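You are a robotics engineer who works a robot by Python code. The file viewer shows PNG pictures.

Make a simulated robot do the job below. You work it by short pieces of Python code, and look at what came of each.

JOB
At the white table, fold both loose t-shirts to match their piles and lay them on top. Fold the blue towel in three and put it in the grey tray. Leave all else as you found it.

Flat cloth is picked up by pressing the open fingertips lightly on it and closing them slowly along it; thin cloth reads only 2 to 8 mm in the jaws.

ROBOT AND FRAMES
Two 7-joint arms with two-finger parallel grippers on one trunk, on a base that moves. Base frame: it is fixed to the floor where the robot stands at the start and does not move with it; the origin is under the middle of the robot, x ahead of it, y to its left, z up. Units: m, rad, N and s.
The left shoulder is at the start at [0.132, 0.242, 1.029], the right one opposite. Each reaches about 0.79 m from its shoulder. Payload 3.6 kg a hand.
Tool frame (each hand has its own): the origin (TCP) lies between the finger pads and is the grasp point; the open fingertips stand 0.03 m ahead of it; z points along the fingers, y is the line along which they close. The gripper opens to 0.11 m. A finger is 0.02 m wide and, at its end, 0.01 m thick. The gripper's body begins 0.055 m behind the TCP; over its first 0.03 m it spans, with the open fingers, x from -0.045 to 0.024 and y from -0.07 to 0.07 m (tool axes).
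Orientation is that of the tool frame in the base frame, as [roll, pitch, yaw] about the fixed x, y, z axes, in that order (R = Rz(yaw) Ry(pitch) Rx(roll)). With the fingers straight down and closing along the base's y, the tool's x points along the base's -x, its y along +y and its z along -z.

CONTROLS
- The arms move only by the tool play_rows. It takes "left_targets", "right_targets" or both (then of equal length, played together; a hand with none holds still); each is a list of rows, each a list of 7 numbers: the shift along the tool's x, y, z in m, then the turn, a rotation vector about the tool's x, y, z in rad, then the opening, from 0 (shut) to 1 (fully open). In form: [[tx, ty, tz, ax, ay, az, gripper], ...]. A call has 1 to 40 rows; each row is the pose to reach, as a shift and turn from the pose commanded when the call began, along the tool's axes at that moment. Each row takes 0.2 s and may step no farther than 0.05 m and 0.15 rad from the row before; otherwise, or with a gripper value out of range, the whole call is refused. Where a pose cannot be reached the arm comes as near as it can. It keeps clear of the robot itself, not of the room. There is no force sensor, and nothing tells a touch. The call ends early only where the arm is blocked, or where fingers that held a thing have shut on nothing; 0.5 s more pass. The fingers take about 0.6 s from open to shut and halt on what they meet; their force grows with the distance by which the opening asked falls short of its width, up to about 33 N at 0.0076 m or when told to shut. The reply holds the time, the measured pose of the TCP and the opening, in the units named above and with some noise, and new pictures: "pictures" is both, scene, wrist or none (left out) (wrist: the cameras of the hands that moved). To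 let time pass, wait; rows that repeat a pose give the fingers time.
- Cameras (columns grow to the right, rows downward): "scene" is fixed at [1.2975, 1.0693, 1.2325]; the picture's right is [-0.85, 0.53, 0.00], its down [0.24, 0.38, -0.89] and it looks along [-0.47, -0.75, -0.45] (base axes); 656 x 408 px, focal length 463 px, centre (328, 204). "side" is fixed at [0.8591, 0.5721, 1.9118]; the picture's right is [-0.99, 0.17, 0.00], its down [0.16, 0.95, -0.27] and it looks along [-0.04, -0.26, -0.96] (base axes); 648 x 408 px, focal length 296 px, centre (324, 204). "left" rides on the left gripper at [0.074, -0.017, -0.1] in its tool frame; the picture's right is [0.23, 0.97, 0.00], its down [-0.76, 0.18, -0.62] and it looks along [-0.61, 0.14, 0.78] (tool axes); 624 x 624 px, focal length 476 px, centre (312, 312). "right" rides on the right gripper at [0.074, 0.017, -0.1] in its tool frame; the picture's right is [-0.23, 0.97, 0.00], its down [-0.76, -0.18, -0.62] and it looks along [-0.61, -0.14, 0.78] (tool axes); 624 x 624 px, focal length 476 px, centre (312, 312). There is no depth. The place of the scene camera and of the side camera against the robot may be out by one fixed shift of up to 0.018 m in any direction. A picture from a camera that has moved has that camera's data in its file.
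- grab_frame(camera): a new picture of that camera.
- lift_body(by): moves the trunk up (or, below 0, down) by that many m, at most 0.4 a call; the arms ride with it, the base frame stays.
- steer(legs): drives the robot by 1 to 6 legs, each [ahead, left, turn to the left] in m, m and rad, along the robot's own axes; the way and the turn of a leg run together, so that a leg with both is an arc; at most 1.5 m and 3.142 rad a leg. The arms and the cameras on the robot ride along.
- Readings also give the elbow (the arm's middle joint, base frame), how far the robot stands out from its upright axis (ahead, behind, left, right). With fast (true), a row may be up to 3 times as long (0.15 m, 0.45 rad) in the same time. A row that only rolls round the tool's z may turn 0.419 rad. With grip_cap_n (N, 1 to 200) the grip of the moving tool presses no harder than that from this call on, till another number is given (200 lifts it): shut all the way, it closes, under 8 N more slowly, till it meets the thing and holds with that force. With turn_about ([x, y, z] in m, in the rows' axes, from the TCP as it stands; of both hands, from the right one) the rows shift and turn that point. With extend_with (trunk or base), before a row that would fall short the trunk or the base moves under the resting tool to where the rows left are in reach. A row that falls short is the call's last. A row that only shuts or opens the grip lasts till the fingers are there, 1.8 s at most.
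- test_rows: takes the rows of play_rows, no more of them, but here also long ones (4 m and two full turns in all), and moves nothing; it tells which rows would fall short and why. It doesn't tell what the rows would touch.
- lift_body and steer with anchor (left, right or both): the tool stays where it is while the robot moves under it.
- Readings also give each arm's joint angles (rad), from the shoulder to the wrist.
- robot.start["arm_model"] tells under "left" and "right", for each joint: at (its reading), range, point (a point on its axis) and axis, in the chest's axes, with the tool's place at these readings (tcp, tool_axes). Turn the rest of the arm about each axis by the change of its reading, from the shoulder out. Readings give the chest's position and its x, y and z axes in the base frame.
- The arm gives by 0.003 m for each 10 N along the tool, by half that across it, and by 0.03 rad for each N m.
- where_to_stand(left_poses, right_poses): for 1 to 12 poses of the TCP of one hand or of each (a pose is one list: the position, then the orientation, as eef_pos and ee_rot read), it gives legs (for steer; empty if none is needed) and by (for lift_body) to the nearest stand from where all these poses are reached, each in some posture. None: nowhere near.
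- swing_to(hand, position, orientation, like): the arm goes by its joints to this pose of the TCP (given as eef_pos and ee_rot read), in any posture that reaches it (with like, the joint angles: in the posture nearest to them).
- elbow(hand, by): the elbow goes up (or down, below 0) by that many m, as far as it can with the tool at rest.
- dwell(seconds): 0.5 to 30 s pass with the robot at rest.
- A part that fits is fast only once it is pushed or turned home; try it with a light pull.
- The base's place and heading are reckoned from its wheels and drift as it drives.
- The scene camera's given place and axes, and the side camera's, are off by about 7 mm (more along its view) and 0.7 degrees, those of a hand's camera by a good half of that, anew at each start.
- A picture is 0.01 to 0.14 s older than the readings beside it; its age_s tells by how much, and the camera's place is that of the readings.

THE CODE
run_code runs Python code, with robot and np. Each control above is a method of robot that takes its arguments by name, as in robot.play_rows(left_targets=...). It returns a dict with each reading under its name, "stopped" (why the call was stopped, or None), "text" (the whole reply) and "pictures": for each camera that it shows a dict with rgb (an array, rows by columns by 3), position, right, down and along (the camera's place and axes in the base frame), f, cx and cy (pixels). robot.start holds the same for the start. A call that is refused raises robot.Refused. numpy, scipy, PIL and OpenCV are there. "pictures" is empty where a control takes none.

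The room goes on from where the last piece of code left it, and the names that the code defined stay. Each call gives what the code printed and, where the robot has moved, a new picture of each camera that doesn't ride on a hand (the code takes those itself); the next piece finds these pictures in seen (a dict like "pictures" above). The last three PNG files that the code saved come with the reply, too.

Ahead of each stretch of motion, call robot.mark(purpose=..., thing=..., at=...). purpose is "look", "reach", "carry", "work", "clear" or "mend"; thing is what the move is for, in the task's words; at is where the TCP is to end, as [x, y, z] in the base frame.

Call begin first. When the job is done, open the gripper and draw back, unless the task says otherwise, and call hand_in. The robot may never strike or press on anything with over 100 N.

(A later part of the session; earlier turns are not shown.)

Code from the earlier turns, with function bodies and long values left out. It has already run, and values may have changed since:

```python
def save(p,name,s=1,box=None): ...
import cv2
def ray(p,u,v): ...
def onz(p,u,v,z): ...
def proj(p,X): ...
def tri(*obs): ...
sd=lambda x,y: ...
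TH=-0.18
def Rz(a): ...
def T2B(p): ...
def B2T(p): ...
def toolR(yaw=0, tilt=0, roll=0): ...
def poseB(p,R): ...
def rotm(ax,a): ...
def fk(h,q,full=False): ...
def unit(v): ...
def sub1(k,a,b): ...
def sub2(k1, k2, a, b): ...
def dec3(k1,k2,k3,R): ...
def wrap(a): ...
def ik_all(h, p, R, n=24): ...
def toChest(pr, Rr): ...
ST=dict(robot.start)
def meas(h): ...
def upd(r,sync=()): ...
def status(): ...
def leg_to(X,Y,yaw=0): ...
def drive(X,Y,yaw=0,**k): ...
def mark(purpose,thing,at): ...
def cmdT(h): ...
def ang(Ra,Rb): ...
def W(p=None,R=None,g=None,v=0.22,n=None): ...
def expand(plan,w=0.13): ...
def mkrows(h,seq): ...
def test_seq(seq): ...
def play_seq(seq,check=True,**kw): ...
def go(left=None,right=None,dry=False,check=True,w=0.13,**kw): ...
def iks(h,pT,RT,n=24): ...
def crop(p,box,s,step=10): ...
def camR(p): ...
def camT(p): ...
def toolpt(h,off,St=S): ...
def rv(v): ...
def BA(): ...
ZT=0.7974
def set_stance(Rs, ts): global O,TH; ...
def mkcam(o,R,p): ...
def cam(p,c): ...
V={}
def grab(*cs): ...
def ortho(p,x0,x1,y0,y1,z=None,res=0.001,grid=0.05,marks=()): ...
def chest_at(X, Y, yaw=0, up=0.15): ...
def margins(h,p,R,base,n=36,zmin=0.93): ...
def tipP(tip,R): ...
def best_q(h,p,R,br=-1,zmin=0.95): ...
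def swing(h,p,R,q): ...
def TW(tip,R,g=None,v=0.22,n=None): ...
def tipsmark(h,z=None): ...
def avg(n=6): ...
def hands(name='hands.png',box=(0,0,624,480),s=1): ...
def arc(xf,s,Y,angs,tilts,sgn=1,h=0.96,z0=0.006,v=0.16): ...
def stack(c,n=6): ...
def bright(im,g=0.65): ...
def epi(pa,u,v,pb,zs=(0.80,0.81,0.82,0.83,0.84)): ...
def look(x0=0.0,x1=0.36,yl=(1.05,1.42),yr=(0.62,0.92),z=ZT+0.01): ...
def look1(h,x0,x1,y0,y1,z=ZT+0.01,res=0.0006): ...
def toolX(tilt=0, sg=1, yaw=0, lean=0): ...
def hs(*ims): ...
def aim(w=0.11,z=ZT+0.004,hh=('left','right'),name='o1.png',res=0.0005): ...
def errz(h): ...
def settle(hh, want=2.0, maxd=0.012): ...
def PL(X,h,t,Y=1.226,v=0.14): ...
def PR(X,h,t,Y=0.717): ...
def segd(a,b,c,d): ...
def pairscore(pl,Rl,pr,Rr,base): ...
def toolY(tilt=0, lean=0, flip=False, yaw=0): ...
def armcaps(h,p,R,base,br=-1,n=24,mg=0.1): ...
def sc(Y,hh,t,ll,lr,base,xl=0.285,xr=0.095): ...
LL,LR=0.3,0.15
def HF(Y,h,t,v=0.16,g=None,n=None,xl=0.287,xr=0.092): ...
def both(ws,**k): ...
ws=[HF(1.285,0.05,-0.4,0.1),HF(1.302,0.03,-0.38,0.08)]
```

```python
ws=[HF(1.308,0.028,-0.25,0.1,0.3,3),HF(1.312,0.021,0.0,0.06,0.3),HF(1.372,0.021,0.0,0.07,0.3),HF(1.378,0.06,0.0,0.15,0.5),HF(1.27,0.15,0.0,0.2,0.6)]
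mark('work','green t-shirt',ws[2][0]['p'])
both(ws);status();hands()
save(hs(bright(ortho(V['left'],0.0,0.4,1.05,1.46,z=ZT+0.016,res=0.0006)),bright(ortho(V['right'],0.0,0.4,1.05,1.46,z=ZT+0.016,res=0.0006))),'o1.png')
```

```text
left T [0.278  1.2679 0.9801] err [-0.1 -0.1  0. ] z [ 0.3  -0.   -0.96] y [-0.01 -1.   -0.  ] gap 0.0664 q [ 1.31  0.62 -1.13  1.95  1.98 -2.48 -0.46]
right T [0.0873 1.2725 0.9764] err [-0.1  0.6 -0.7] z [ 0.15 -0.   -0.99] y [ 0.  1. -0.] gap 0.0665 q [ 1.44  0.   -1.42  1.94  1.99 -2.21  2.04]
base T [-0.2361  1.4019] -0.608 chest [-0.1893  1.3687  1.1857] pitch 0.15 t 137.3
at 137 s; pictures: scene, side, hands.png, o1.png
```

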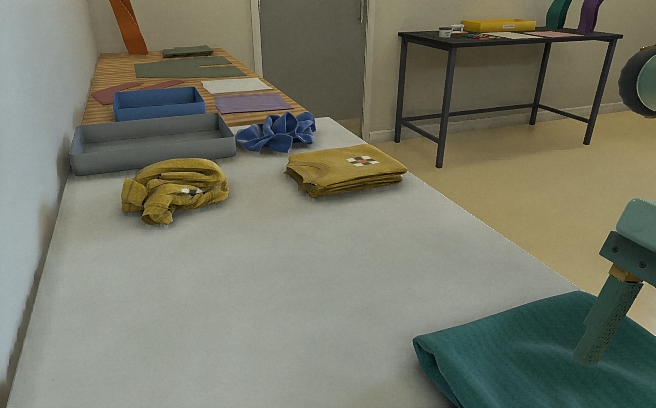

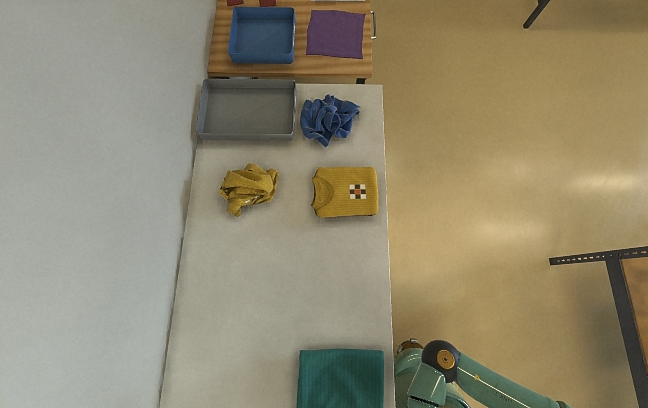

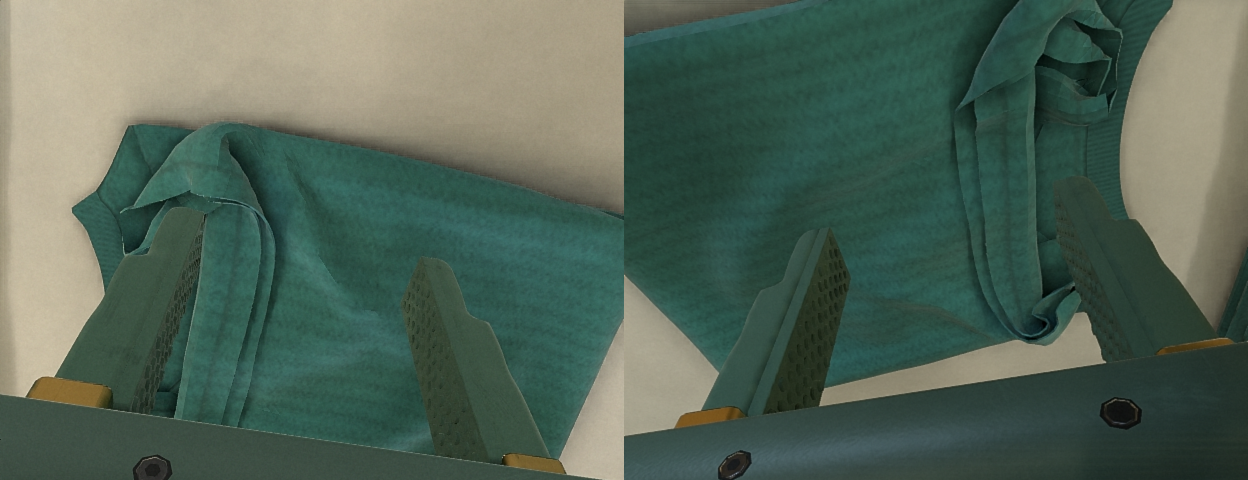

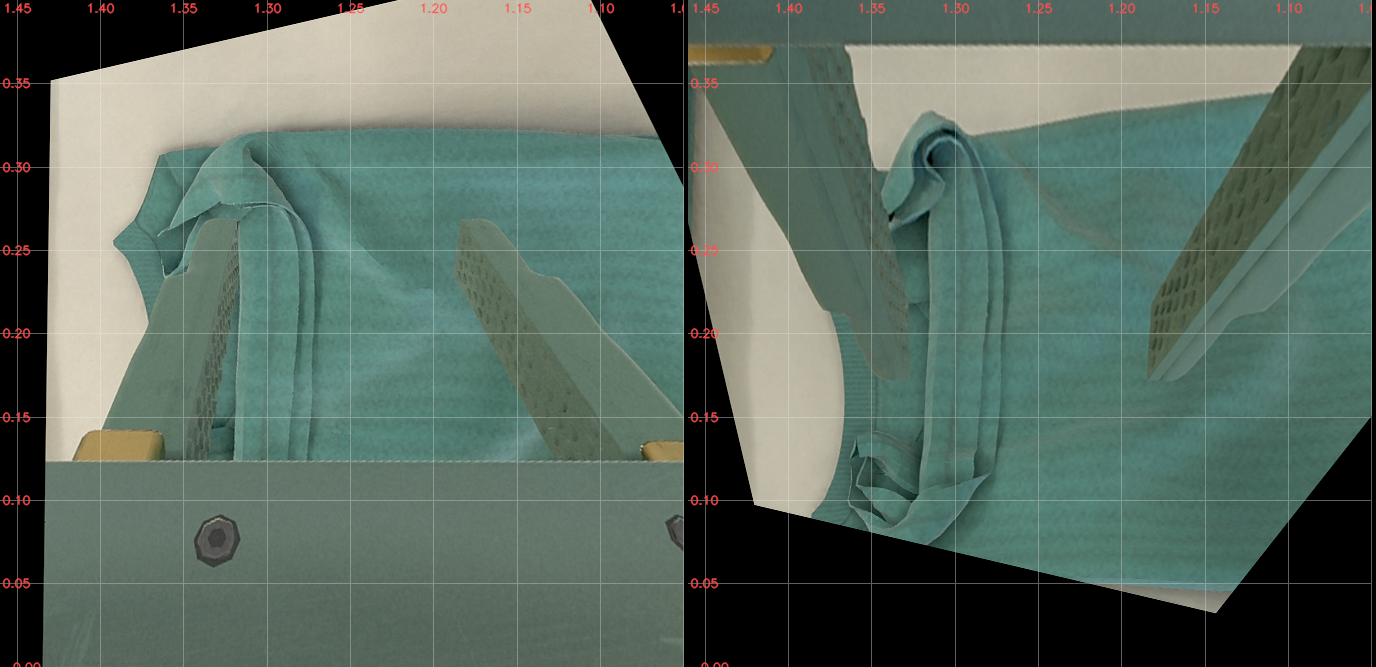

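```python
def zscan(pa,pb,x0,x1,y0,y1,zs,res=0.0005):
    out=[]
    for z in zs:
        a=cv2.cvtColor(ortho(pa,x0,x1,y0,y1,z=ZT+z,res=res,grid=0),cv2.COLOR_RGB2GRAY).astype(np.float32)
        b=cv2.cvtColor(ortho(pb,x0,x1,y0,y1,z=ZT+z,res=res,grid=0),cv2.COLOR_RGB2GRAY).astype(np.float32)
        f=lambda m:cv2.GaussianBlur(m,(0,0),1.5)-cv2.GaussianBlur(m,(0,0),10)
        a,b=f(a),f(b);m=16
        r=cv2.matchTemplate(a,b[m:-m,m:-m],cv2.TM_CCOEFF_NORMED)[m-1:m+2]
        out.append((z,round(float(r.max()),2)))
    return out
print(zscan(V['left'],V['right'],0.14,0.27,1.2,1.27,np.arange(0.008,0.034,0.002).round(3)))
print(zscan(V['left'],V['right'],0.14,0.3,1.255,1.305,np.arange(0.008,0.034,0.002).round(3)))
print(tri((V['left'],122,211),(V['right'],1052-624,312)))
save(hs(crop(dict(rgb=bright(V['left']['rgb'])),(60,100,320,430),2.5),crop(dict(rgb=bright(V['right']['rgb'])),(300,0,560,360),2.5)),'a.png')
```

```text
[(np.float64(0.008), 0.1), (np.float64(0.01), 0.09), (np.float64(0.012), 0.08), (np.float64(0.014), 0.16), (np.float64(0.016), 0.19), (np.float64(0.018), 0.17), (np.float64(0.02), 0.12), (np.float64(0.022), 0.14), (np.float64(0.024), 0.21), (np.float64(0.026), 0.21), (np.float64(0.028), 0.17), (np.float64(0.03), 0.1), (np.float64(0.032), 0.06)]
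[(np.float64(0.008), 0.48), (np.float64(0.01), 0.51), (np.float64(0.012), 0.55), (np.float64(0.014), 0.59), (np.float64(0.016), 0.64), (np.float64(0.018), 0.7), (np.float64(0.02), 0.75), (np.float64(0.022), 0.78), (np.float64(0.024), 0.79), (np.float64(0.026), 0.78), (np.float64(0.028), 0.75), (np.float64(0.03), 0.69), (np.float64(0.032), 0.61)]
(array([0.2657, 1.3369, 0.8423]), [0.0191, 0.0191])
at 137 s; pictures: a.png
```

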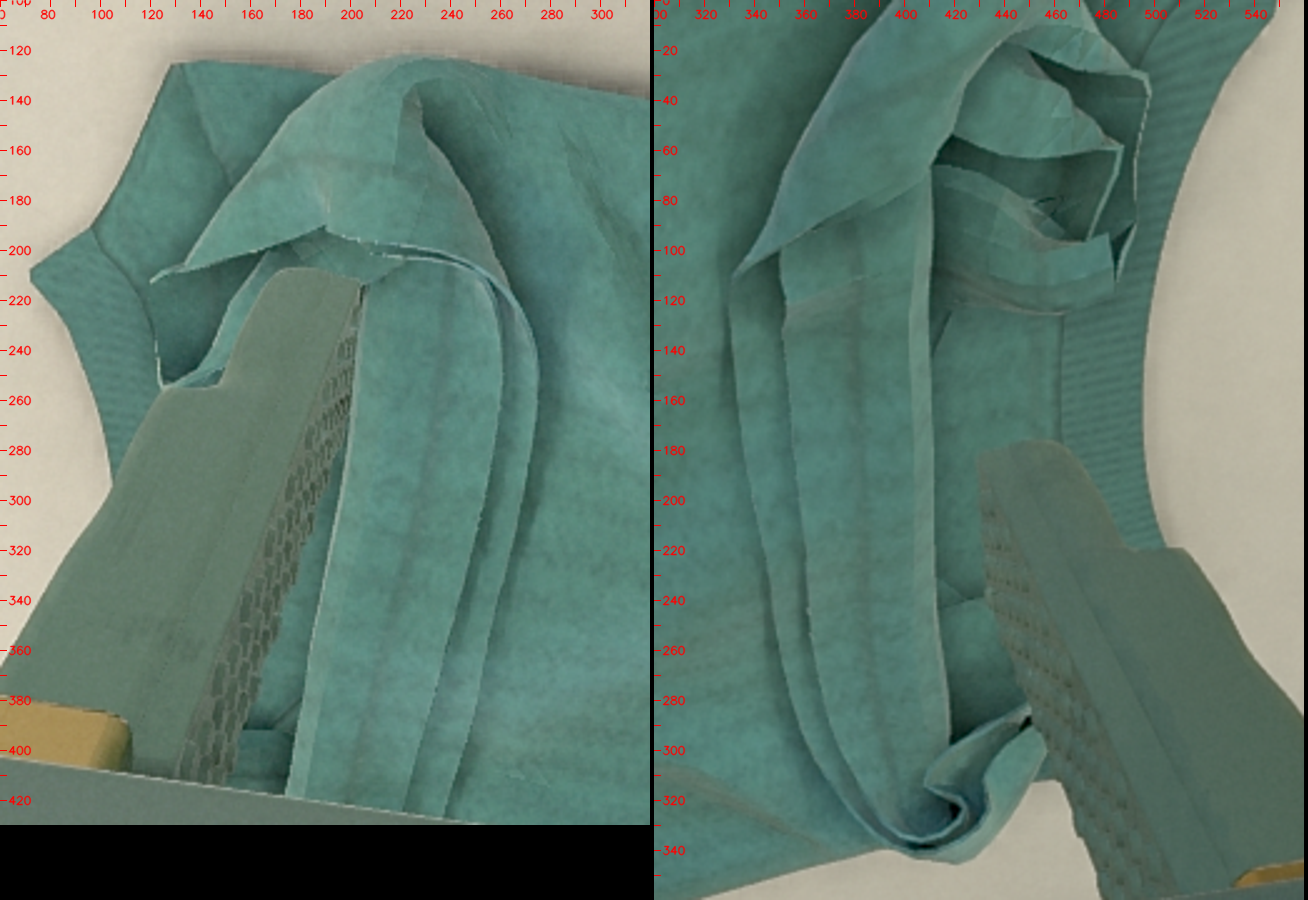

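```python
Rs_=toolX(0,-1)
L=[TW([0.25,1.27,ZT+0.11],toolR(-2.3,0.0),0.7),TW([0.192,1.245,ZT+0.05],Rs_,0.72),TW([0.192,1.248,ZT+0.018],Rs_,v=0.08),TW([0.192,1.37,ZT+0.017],Rs_,v=0.08),TW([0.195,1.375,ZT+0.06],Rs_),TW([0.22,1.36,ZT+0.16],toolR(-1.57,-0.25),0.8)]
Rr=[TW([0.08,1.1,ZT+0.12],toolY(0,LR),0.55),TW([0.085,1.06,ZT+0.08],toolY(0,LR))]
mark('work','green t-shirt',L[3]['p'])
go(left=L,right=Rr,w=0.145);status()
look1('left',0.0,0.4,1.1,1.46,z=ZT+0.016)
```

```text
left T [0.2197 1.3535 0.9864] err [-0.2  0.9 -0.1] z [ 0.    0.25 -0.97] y [1. 0. 0.] gap 0.0878 q [ 1.62  0.8  -1.49  2.07  2.46 -2.35  1.19]
right T [0.0804 1.0602 0.9066] err [-0.1  0.2 -0.5] z [ 0.15 -0.   -0.99] y [-0.  1. -0.] gap 0.0605 q [ 1.12  0.52 -1.14  1.95  1.76 -2.13  1.36]
base T [-0.2361  1.4019] -0.608 chest [-0.1889  1.3688  1.1853] pitch 0.15 t 143.5
at 144 s; pictures: scene, side, h_left.png
```

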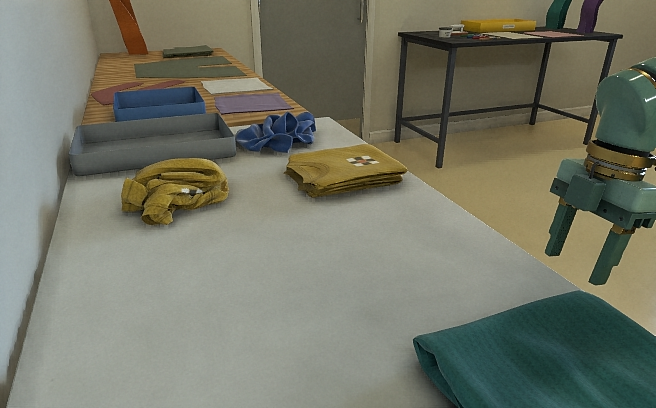

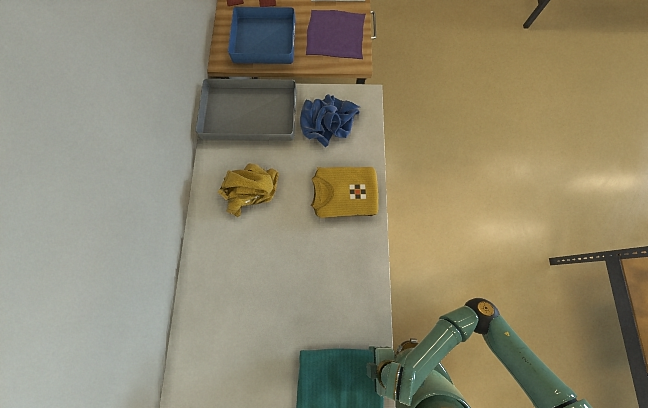

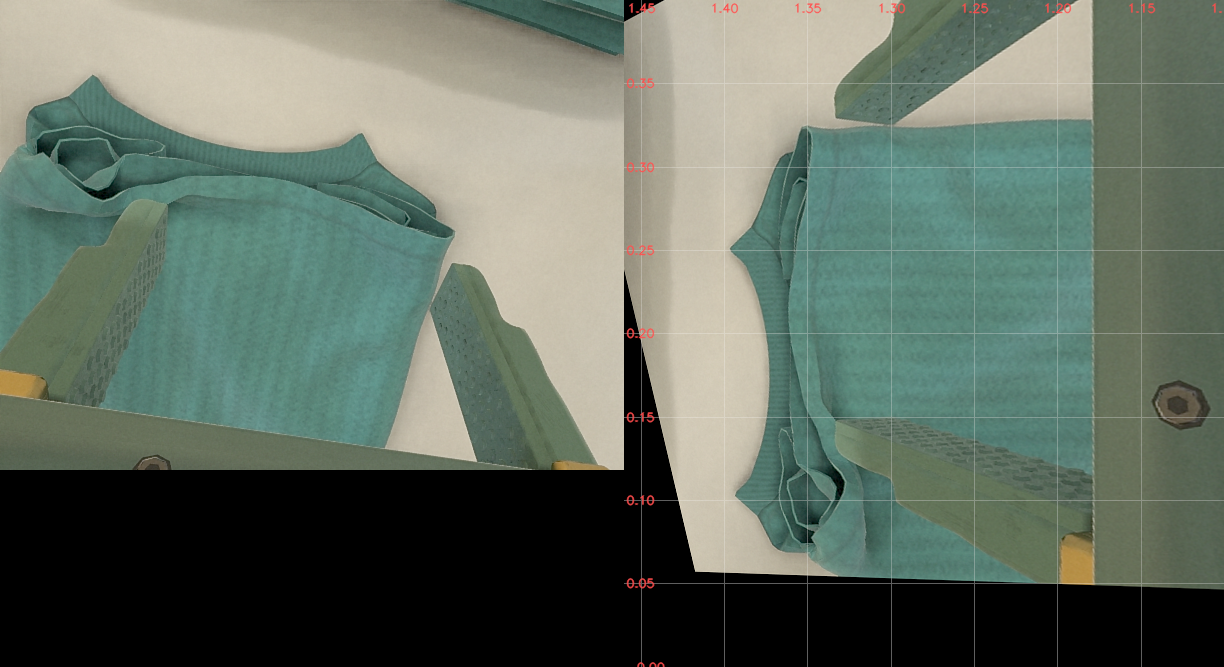

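```python
L=[TW([0.108,1.285,ZT+0.06],Rs_,0.25),TW([0.106,1.285,ZT+0.022],Rs_,v=0.08),TW([0.106,1.378,ZT+0.021],Rs_,v=0.08),TW([0.11,1.382,ZT+0.06],Rs_),TW([0.17,1.35,ZT+0.12],toolR(-1.57,-0.2),0.6)]
mark('work','green t-shirt',L[2]['p'])
go(left=L,w=0.145);status()
look1('left',0.0,0.4,1.1,1.46,z=ZT+0.016)
```

```text
left T [0.1704 1.3448 0.9471] err [0.5 0.6 0.3] z [-0.    0.2  -0.98] y [ 1.  0. -0.] gap 0.0656 q [ 1.49  0.76 -1.49  2.19  2.28 -2.23  1.27]
right T [0.0807 1.0602 0.9069] err [ 0.2  0.1 -0.2] z [ 0.15 -0.   -0.99] y [-0.  1. -0.] gap 0.0605 q [ 1.1   0.52 -1.12  1.95  1.76 -2.15  1.36]
base T [-0.2361  1.4019] -0.608 chest [-0.1893  1.3689  1.1858] pitch 0.149 t 147.4
at 147 s; pictures: scene, side, h_left.png
```

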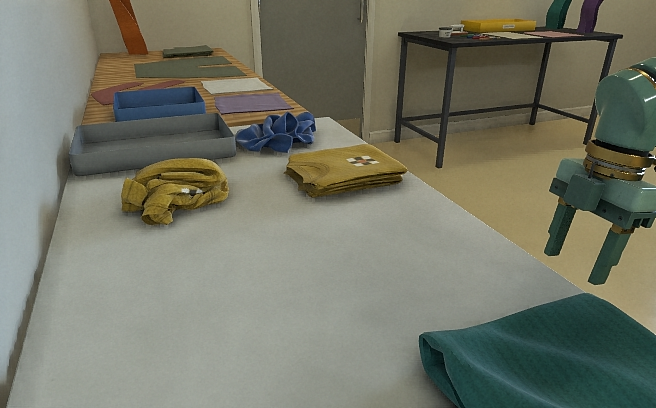

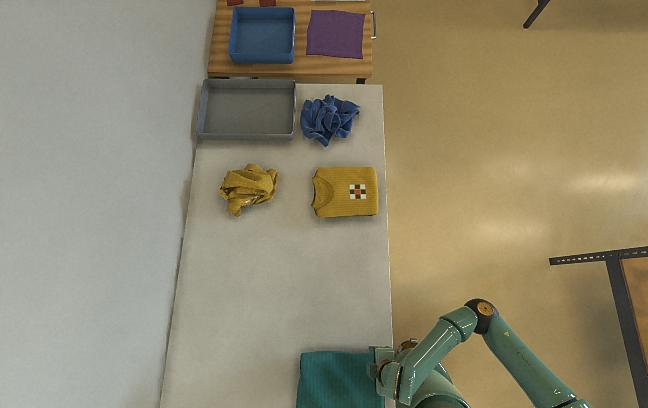

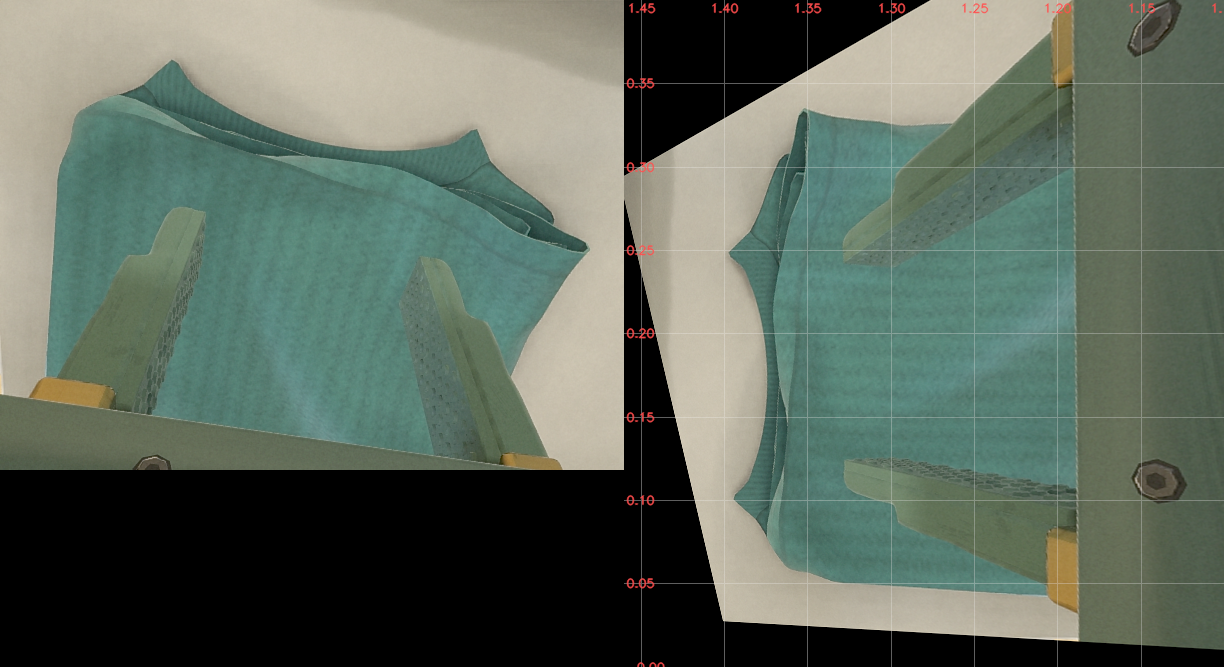

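```python
def pair(c,psi,half,t,ll,lr,dz=0.0):
    # c: mid point of the tips; psi: heading that the pair faces (left hand on its left); t>0: fingers toward the heading
    Q=Rz(psi);Rl=Q@toolX(t,-1,0,ll);Rr_=Q@toolX(t,1,0,lr)
    return np.array(c)+Q@[0,half,dz],Rl,np.array(c)+Q@[0,-half,0],Rr_
def scp(pr_,base): return pairscore(tipP(pr_[0],pr_[1]),pr_[1],tipP(pr_[2],pr_[3]),pr_[3],base)[0]
a=pair([0.18,1.06,0.81],-np.pi/2,0.095,-0.7,0.0,0.25);print(a[0],a[1].round(2),a[2],a[3].round(2),sep='\n')
for ll,lr in((0.0,0.25),(-0.15,0.15),(0.15,0.3)):
  for b in[(-0.24,1.15,-0.6),(-0.24,1.22,-0.6),(-0.24,1.28,-0.7),(-0.24,1.33,-0.85)]:
    print(ll,lr,b,np.round([scp(pair(c,ps,0.095,t,ll,lr),b) for c,ps,t in[([0.18,1.06,0.81],-np.pi/2,-0.7),([0.18,1.06,0.81],-np.pi/2,-0.5),([0.18,1.12,0.95],-np.pi/2,-0.2),([0.18,1.14,1.12],-1.4,0.2),([0.22,1.05,1.23],-0.9,0.7)]],3))
  for b in[(-0.33,1.612,0),(-0.37,1.612,0),(-0.41,1.612,0)]:
    print(ll,lr,b,np.round([scp(pair(c,0,0.095,t,ll,lr),b) for c,t in[([0.42,1.612,1.2],0.8),([0.42,1.612,1.2],1.0),([0.25,1.612,1.02],0.8),([0.095,1.612,0.86],0.8),([0.095,1.612,0.86],1.0)]],3))
```

```text
[0.275 1.06  0.81 ]
[[ 1.    0.   -0.  ]
 [ 0.   -0.76  0.64]
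 [ 0.   -0.64 -0.76]]
[0.085 1.06  0.81 ]
[[-0.97  0.    0.25]
 [ 0.16  0.76  0.62]
 [-0.19  0.64 -0.74]]
0.0 0.25 (-0.24, 1.15, -0.6) [ 0.067  0.055  0.006 -0.011 -0.005]
0.0 0.25 (-0.24, 1.22, -0.6) [0.05  0.095 0.023 0.025 0.015]
0.0 0.25 (-0.24, 1.28, -0.7) [-1.     0.088  0.053  0.042  0.049]
0.0 0.25 (-0.24, 1.33, -0.85) [-1.     0.102  0.085  0.062  0.082]
0.0 0.25 (-0.33, 1.612, 0) [0.11  0.115 0.1   0.031 0.024]
0.0 0.25 (-0.37, 1.612, 0) [-1.     0.108  0.115  0.054  0.055]
0.0 0.25 (-0.41, 1.612, 0) [-1.    -1.     0.115  0.079  0.077]
-0.15 0.15 (-0.24, 1.15, -0.6) [ 0.078  0.065  0.016 -1.    -0.002]
-0.15 0.15 (-0.24, 1.22, -0.6) [0.071 0.08  0.033 0.038 0.021]
-0.15 0.15 (-0.24, 1.28, -0.7) [-1.     0.079  0.062  0.056  0.051]
-0.15 0.15 (-0.24, 1.33, -0.85) [-1.     0.079  0.08   0.06   0.08 ]
-0.15 0.15 (-0.33, 1.612, 0) [0.08  0.08  0.08  0.034 0.015]
-0.15 0.15 (-0.37, 1.612, 0) [-1.     0.08   0.08   0.056  0.054]
-0.15 0.15 (-0.41, 1.612, 0) [-1.    -1.     0.08   0.08   0.079]
0.15 0.3 (-0.24, 1.15, -0.6) [ 0.062  0.051  0.001 -0.014 -0.01 ]
0.15 0.3 (-0.24, 1.22, -0.6) [-1.     0.091  0.019  0.019  0.014]
0.15 0.3 (-0.24, 1.28, -0.7) [-1.    -1.     0.049  0.036  0.049]
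0.15 0.3 (-0.24, 1.33, -0.85) [-1.    -1.     0.082  0.056  0.084]
0.15 0.3 (-0.33, 1.612, 0) [0.127 0.135 0.1   0.031 0.034]
0.15 0.3 (-0.37, 1.612, 0) [0.06  0.125 0.134 0.054 0.054]
0.15 0.3 (-0.41, 1.612, 0) [-1.    -1.     0.135  0.079  0.078]
at 147 s; pictures: none, as the robot has not moved
```

```python
def PW(c,psi,half,t,ll,lr,g=None,v=0.2,n=None,dz=0.004):
    a=pair(c,psi,half,t,ll,lr,dz);return TW(a[0],a[1],g,v,n),TW(a[2],a[3],g,v,n)
LL,LR=0.0,0.22
w=PW([0.182,1.015,ZT+0.06],-np.pi/2,0.097,-0.75,LL,LR,0.4)
mark('reach','green t-shirt',w[0]['p'])
drive(-0.238,1.225,-0.72);status()
go(left=[w[0]],right=[w[1]],w=0.145);status()
grab('left','right');stack('side',2);stack('scene',2)
save(hs(bright(V['left']['rgb'][:470]),bright(V['right']['rgb'][:470])),'hands.png')
save(hs(bright(ortho(V['side'],-0.05,0.45,0.9,1.22,z=ZT+0.016,res=0.001)),bright(ortho(V['left'],0.16,0.38,0.96,1.16,z=ZT+0.016,res=0.0005,marks=tipsmark('left'))),bright(ortho(V['right'],0.0,0.22,0.96,1.16,z=ZT+0.016,res=0.0005,marks=tipsmark('right')))),'o1.png')
```

```text
left T [0.1565 1.1224 0.9469] err [0. 0. 0.] z [ 0.02  0.2  -0.98] y [ 0.99 -0.11 -0.  ] gap 0.0656 q [ 1.49  0.76 -1.49  2.19  2.28 -2.23  1.27]
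right T [0.0351 0.8497 0.9066] err [0. 0. 0.] z [ 0.15 -0.02 -0.99] y [ 0.11  0.99 -0.  ] gap 0.0605 q [ 1.1   0.52 -1.12  1.95  1.76 -2.15  1.36]
base T [-0.2401  1.2224] -0.719 chest [-0.1975  1.1875  1.1858] pitch 0.15 t 149.6
left T [0.2788 0.9954 0.8832] err [-0.1  0.9 -0.2] z [-0.    0.68 -0.73] y [ 0.   -0.73 -0.68] gap 0.0456 q [ 1.47 -0.08 -1.73  0.44  2.48 -2.67 -0.78]
right T [0.0791 0.9957 0.8797] err [0.7 0.5 0.9] z [ 0.22  0.66 -0.72] y [0.01 0.73 0.68] gap 0.0442 q [ 0.77  0.28 -0.89  1.74  1.85 -1.74  0.94]
base T [-0.2401  1.2227] -0.719 chest [-0.1974  1.1882  1.1855] pitch 0.149 t 153.1
noise 2.12
noise 1.9
at 153 s; pictures: scene, side, hands.png, o1.png
```

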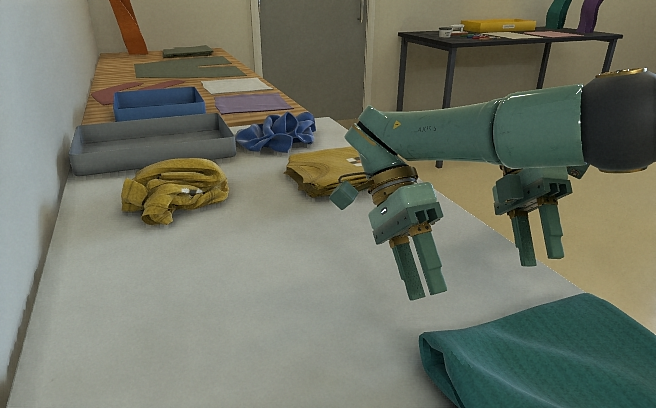

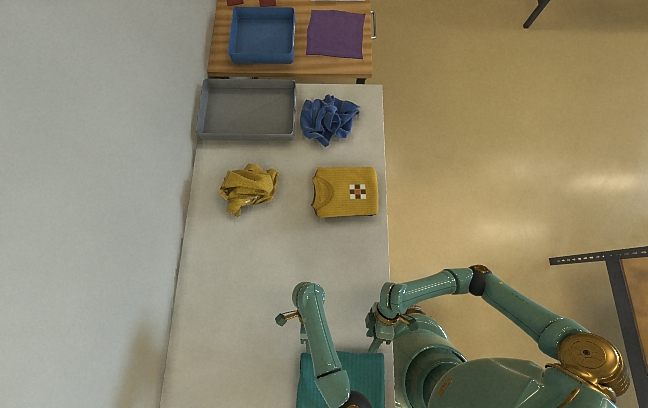

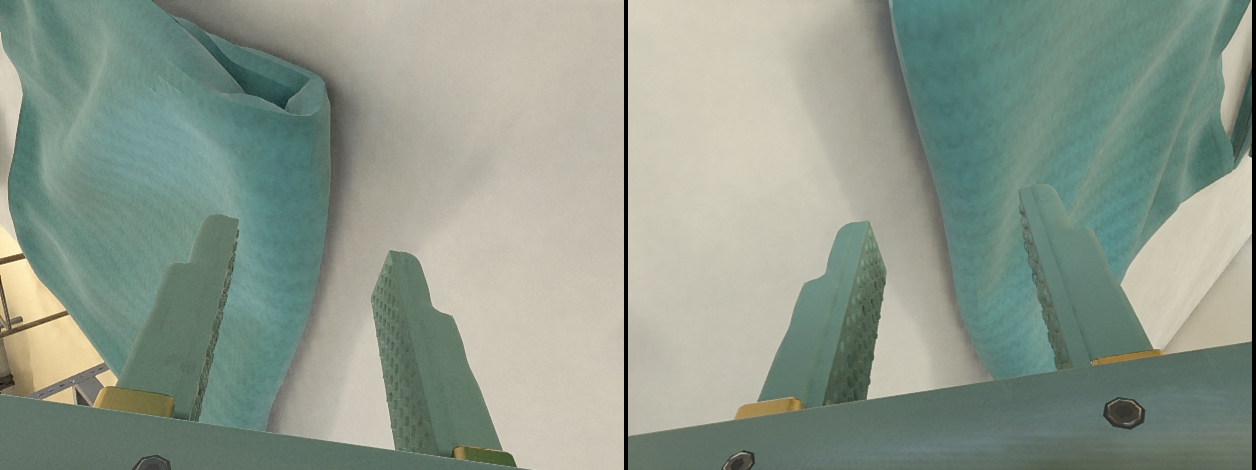

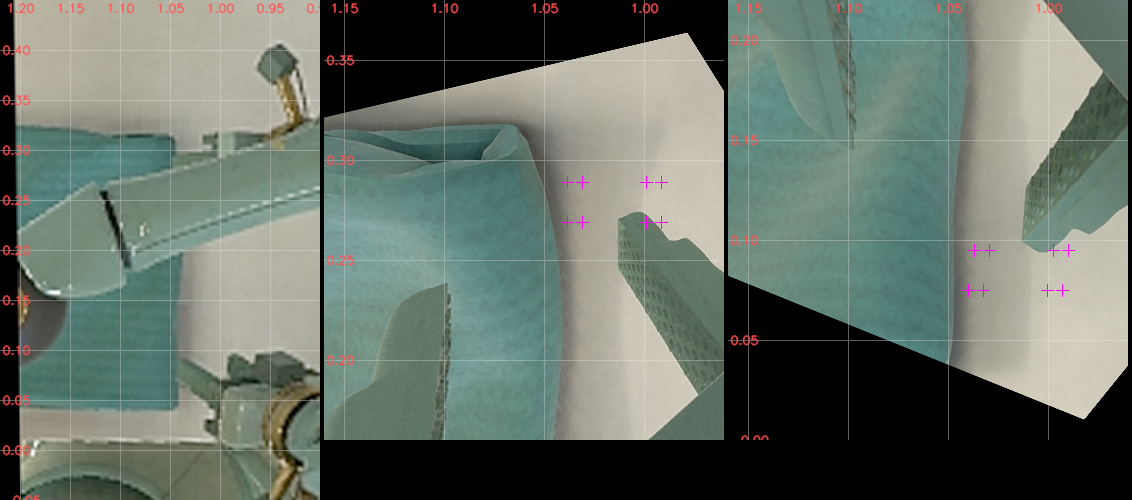

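```python
w=PW([0.182,1.063,ZT+0.0205],-np.pi/2,0.097,-0.75,LL,LR,0.39,v=0.08)
mark('reach','green t-shirt',w[0]['p'])
both([w]);status()
hands('a.png',box=(120,60,500,400),s=1.4)
both([PW([0.182,1.070,ZT+0.025],-np.pi/2,0.097,-0.75,LL,LR,0,n=6),PW([0.182,1.070,ZT+0.026],-np.pi/2,0.097,-0.75,LL,LR,0)]);status()
hands(box=(120,60,500,400),s=1.4)
```

```text
left T [0.2784 1.0435 0.8443] err [-0.4  1.1  0.4] z [-0.    0.68 -0.73] y [ 0.   -0.73 -0.68] gap 0.0426 q [ 1.42  0.16 -1.74  0.84  2.42 -2.56 -0.67]
right T [0.0794 1.0419 0.8413] err [ 0.7 -1.3  2. ] z [ 0.22  0.66 -0.72] y [0.   0.73 0.68] gap 0.0442 q [ 0.68  0.2  -0.94  1.71  1.68 -1.65  0.9 ]
base T [-0.2401  1.2226] -0.719 chest [-0.1977  1.1881  1.1855] pitch 0.149 t 154.5
left T [0.2793 1.0497 0.8491] err [ 0.4  0.1 -0.3] z [-0.    0.68 -0.73] y [ 0.   -0.73 -0.68] gap 0.0086 q [ 1.44  0.2  -1.76  0.9   2.46 -2.56 -0.64]
right T [0.079  1.0501 0.8451] err [ 0.6 -0.   0.3] z [ 0.22  0.67 -0.71] y [0.   0.73 0.68] gap 0.0085 q [ 0.68  0.19 -0.96  1.72  1.67 -1.65  0.92]
base T [-0.2401  1.2227] -0.719 chest [-0.1974  1.1882  1.1855] pitch 0.15 t 156.2
at 156 s; pictures: scene, side, a.png, hands.png
```

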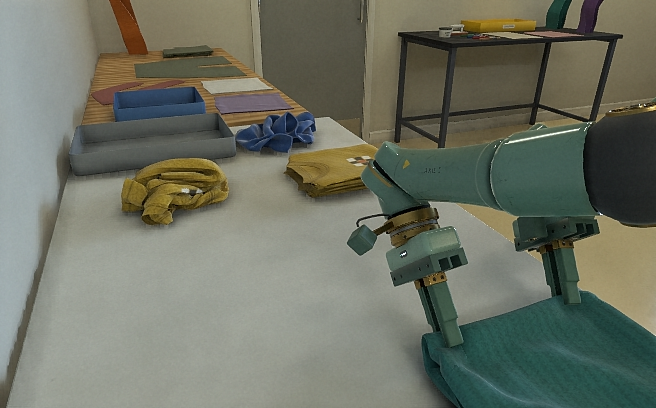

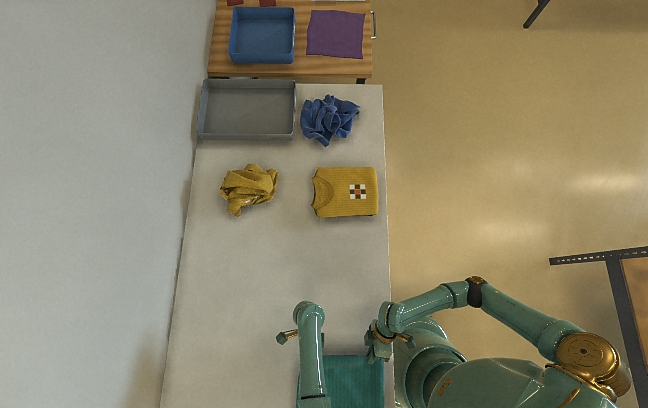

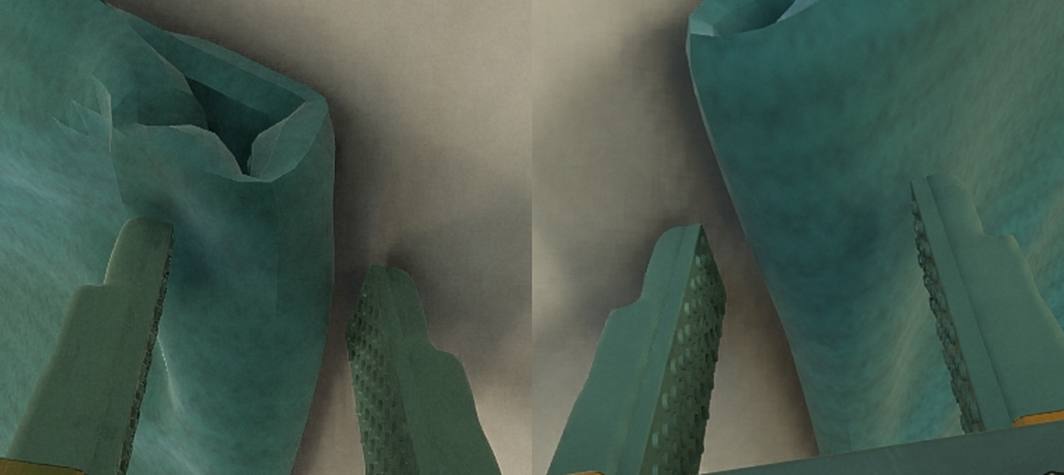

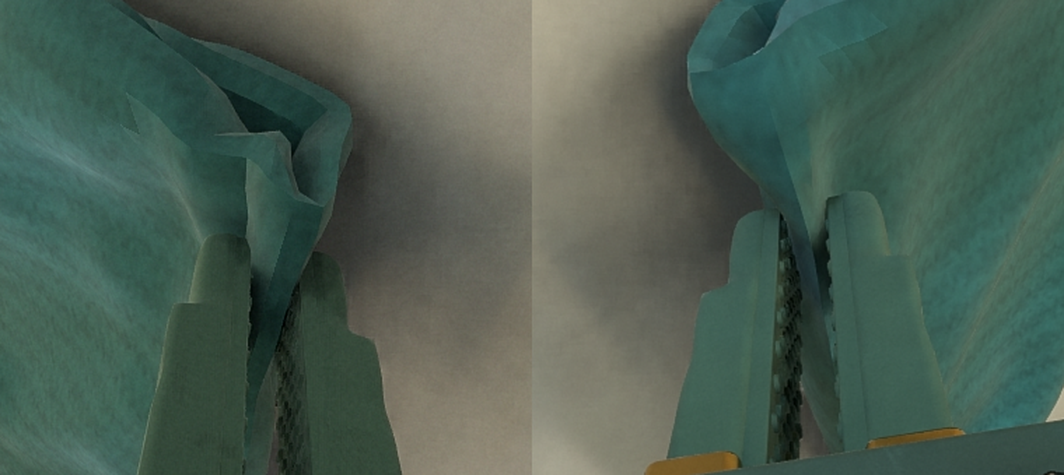

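```python
H=0.098
ws=[PW([0.182,1.08,ZT+0.08],-np.pi/2,H,-0.55,LL,LR,v=0.12),PW([0.185,1.11,ZT+0.2],-np.pi/2,H,-0.2,LL,LR,v=0.18),PW([0.19,1.11,ZT+0.33],-np.pi/2+0.05,H,0.1,LL,LR,v=0.18),PW([0.2,1.08,ZT+0.43],-1.35,H,0.4,LL,LR,v=0.18)]
mark('carry','green t-shirt',ws[-1][0]['p'])
both(ws);status();hands()
```

```text
left T [0.2917 1.1132 1.259 ] err [-1.3  0.6 -0. ] z [ 0.08 -0.38 -0.92] y [ 0.2  -0.9   0.39] gap 0.0082 q [ 2.08  0.97 -1.2   1.76  2.64 -2.24 -0.49]
right T [0.0948 1.0691 1.255 ] err [-0.6  1.   0.6] z [ 0.29 -0.32 -0.9 ] y [-0.2   0.9  -0.39] gap 0.0078 q [ 2.34 -0.15 -1.3   1.53  2.64 -2.38  1.63]
base T [-0.2401  1.2227] -0.719 chest [-0.197   1.1882  1.1851] pitch 0.15 t 160.2
at 162 s; pictures: scene, side, hands.png
```

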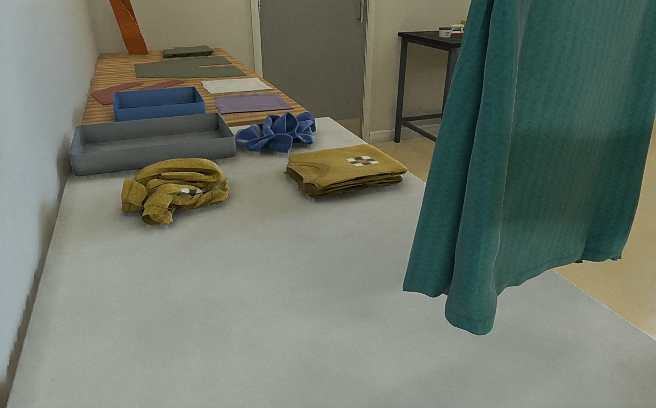

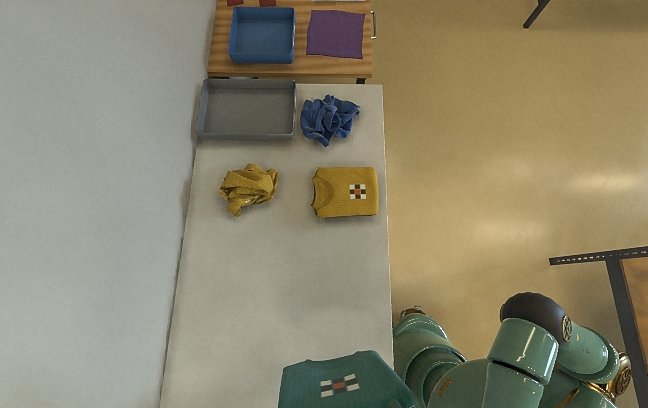

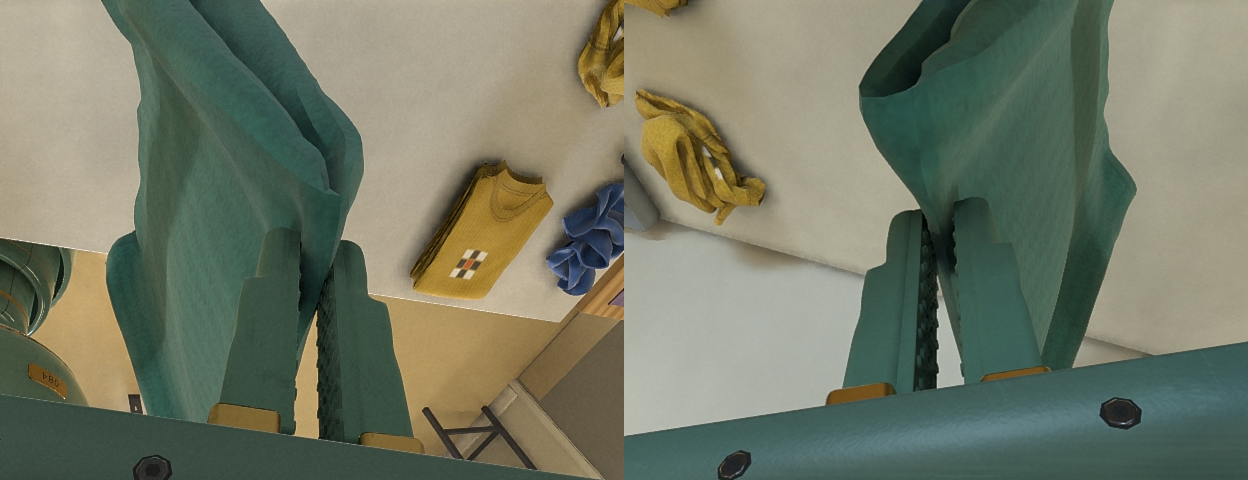

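```python
stack('side',3);stack('scene',3)
save(hs(crop(dict(rgb=bright(V['scene']['rgb'])),(380,0,656,350),2.6),crop(dict(rgb=bright(V['side']['rgb'])),(260,330,430,408),5)),'a.png')
```

```text
noise 2.12
noise 1.91
at 162 s; pictures: a.png
```

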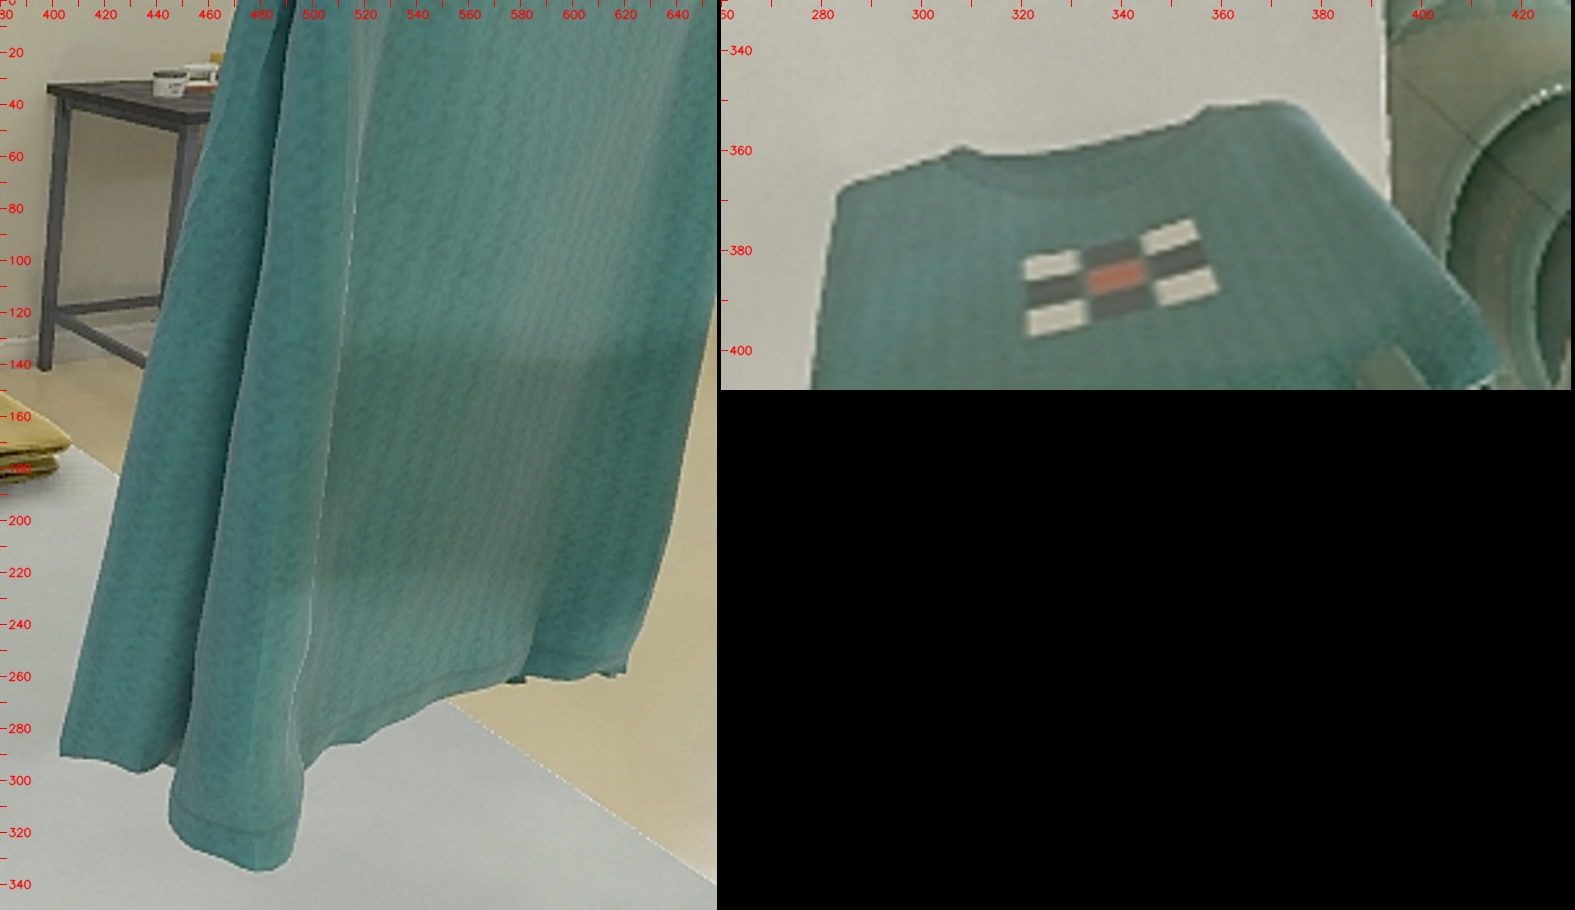

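```python
print('far shoulder',tri((V['scene'],402.5,290),(V['side'],283.5,368)))
print('collar near',tri((V['scene'],581,262.5),(V['side'],357,351.5)))
print('near shoulder',tri((V['scene'],616,261),(V['side'],372,350)))
b=ST['robot x, y, heading'];bT=B2T([b[0],b[1],0]);by=b[2]-TH
for fw,lat in((0.58,0.0),(0.62,0.0)):
    c=bT+Rz(by)@[fw,lat,0];c[2]=ZT+0.44
    w=PW(c,by,H,0.75,LL,LR);print(c);go(left=[w[0]],right=[w[1]],dry=True)
```

```text
far shoulder (array([0.3565, 1.0631, 0.9256]), [0.0005, 0.0005])
collar near (array([0.1174, 1.0449, 0.8922]), [0.0285, 0.0285])
near shoulder (array([0.0668, 1.0477, 0.8843]), [0.0349, 0.0349])
[0.1962 0.8405 1.2374]
8 rows; every row is in reach
[0.2262 0.8142 1.2374]
9 rows; every row is in reach
at 162 s; pictures: scene, side
```

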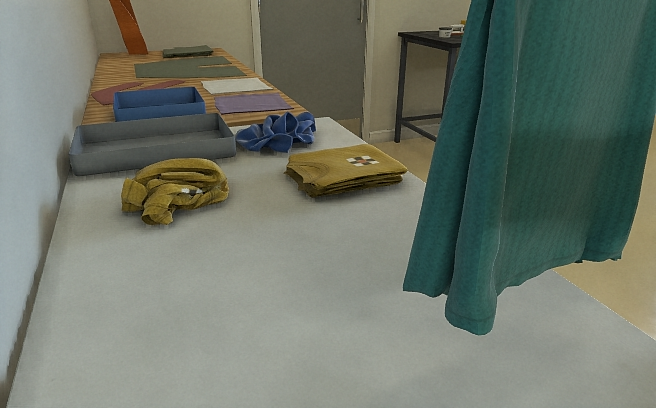

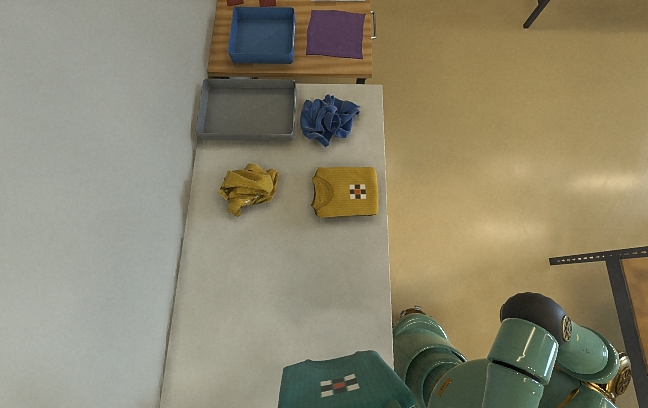

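```python
mark('carry','green t-shirt',[0.3,1.612,1.24])
drive(-0.36,1.612,0.0);status()
ws=[PW([0.2,1.68,ZT+0.43],-0.25,H,0.65,LL,LR,v=0.15),PW([0.33,1.612,ZT+0.415],0,H,0.8,LL,LR,v=0.15)]
both(ws);status();hands()
```

```text
left T [0.0901 1.8928 1.2588] err [0. 0. 0.] z [ 0.32 -0.22 -0.92] y [ 0.77 -0.51  0.39] gap 0.008 q [ 2.08  0.97 -1.2   1.76  2.64 -2.24 -0.49]
right T [-0.0228  1.7252  1.2547] err [0. 0. 0.] z [ 0.43 -0.03 -0.9 ] y [-0.77  0.51 -0.39] gap 0.0077 q [ 2.34 -0.15 -1.3   1.54  2.64 -2.38  1.63]
base T [-0.3689  1.6059] 0.033 chest [-0.3167  1.6109  1.185 ] pitch 0.15 t 165.5
left T [0.3095 1.7103 1.2369] err [ 1.1  0.1 -0.4] z [ 0.72  0.   -0.7 ] y [0.7  0.   0.72] gap 0.0079 q [ 1.94  0.23 -1.28  1.16  1.55 -1.75 -0.18]
right T [0.3095 1.5075 1.2322] err [ 0.5 -0.  -0.6] z [ 0.7   0.22 -0.68] y [-0.7   0.   -0.72] gap 0.0053 q [ 1.59  0.26 -0.67  1.34  1.38 -1.98 -0.31]
base T [-0.3688  1.6058] 0.033 chest [-0.3165  1.6104  1.1853] pitch 0.15 t 170.8
at 172 s; pictures: scene, side, hands.png
```

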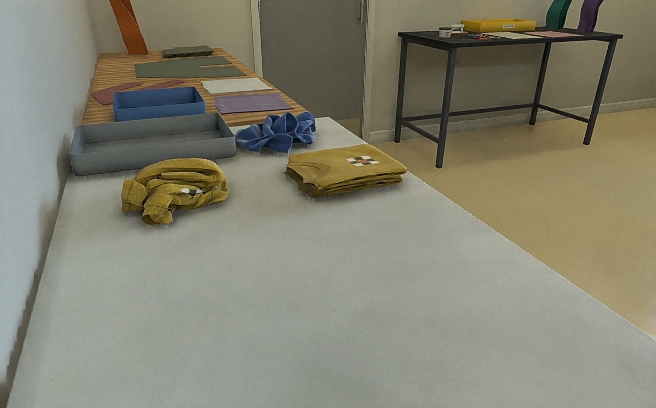

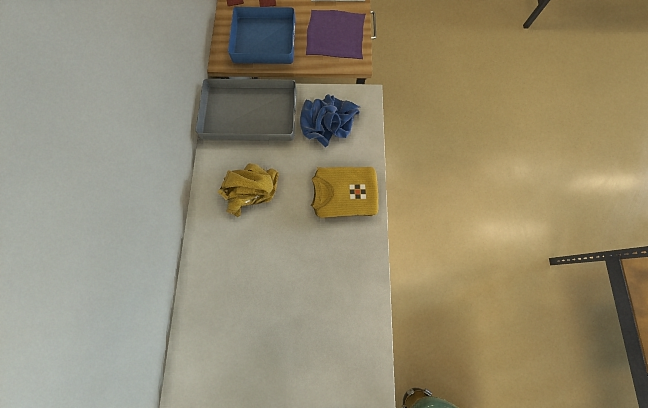

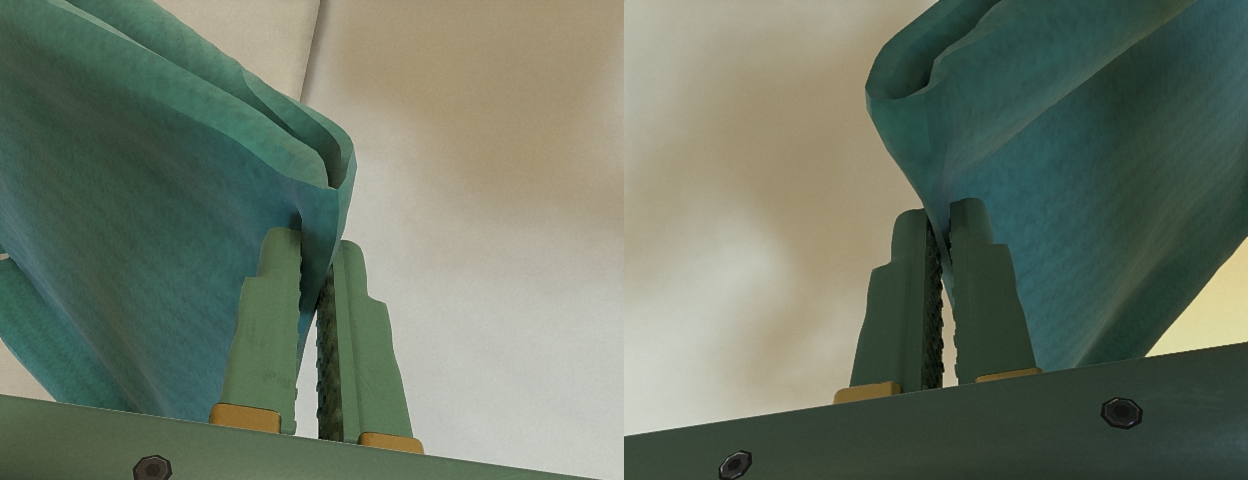

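```python
print(onz(V['left'],320,1,ZT),onz(V['left'],301,100,ZT))
pile=[[0.08,1.472,0.826],[0.08,1.742,0.826],[0.402,1.757,0.826],[0.406,1.477,0.826],[0.427,1.541,0.826],[0.423,1.686,0.826]]
print(proj(V['left'],pile).round(),proj(V['right'],pile).round(),sep='\n')
save(hs(crop(dict(rgb=bright(V['left']['rgb'])),(0,0,420,440),1.8),crop(dict(rgb=bright(V['right']['rgb'])),(204,0,624,440),1.8)),'a.png')
```

```text
[0.7697 1.7277 0.7974] [0.7724 1.6032 0.7974]
[[ -466.   354.]
 [-1154.  -292.]
 [   17.   -93.]
 [   59.   238.]
 [   74.   180.]
 [   57.    21.]]
[[2240. -570.]
 [1058.  262.]
 [ 563.  156.]
 [ 640. -240.]
 [ 582. -104.]
 [ 554.   87.]]
at 172 s; pictures: a.png
```

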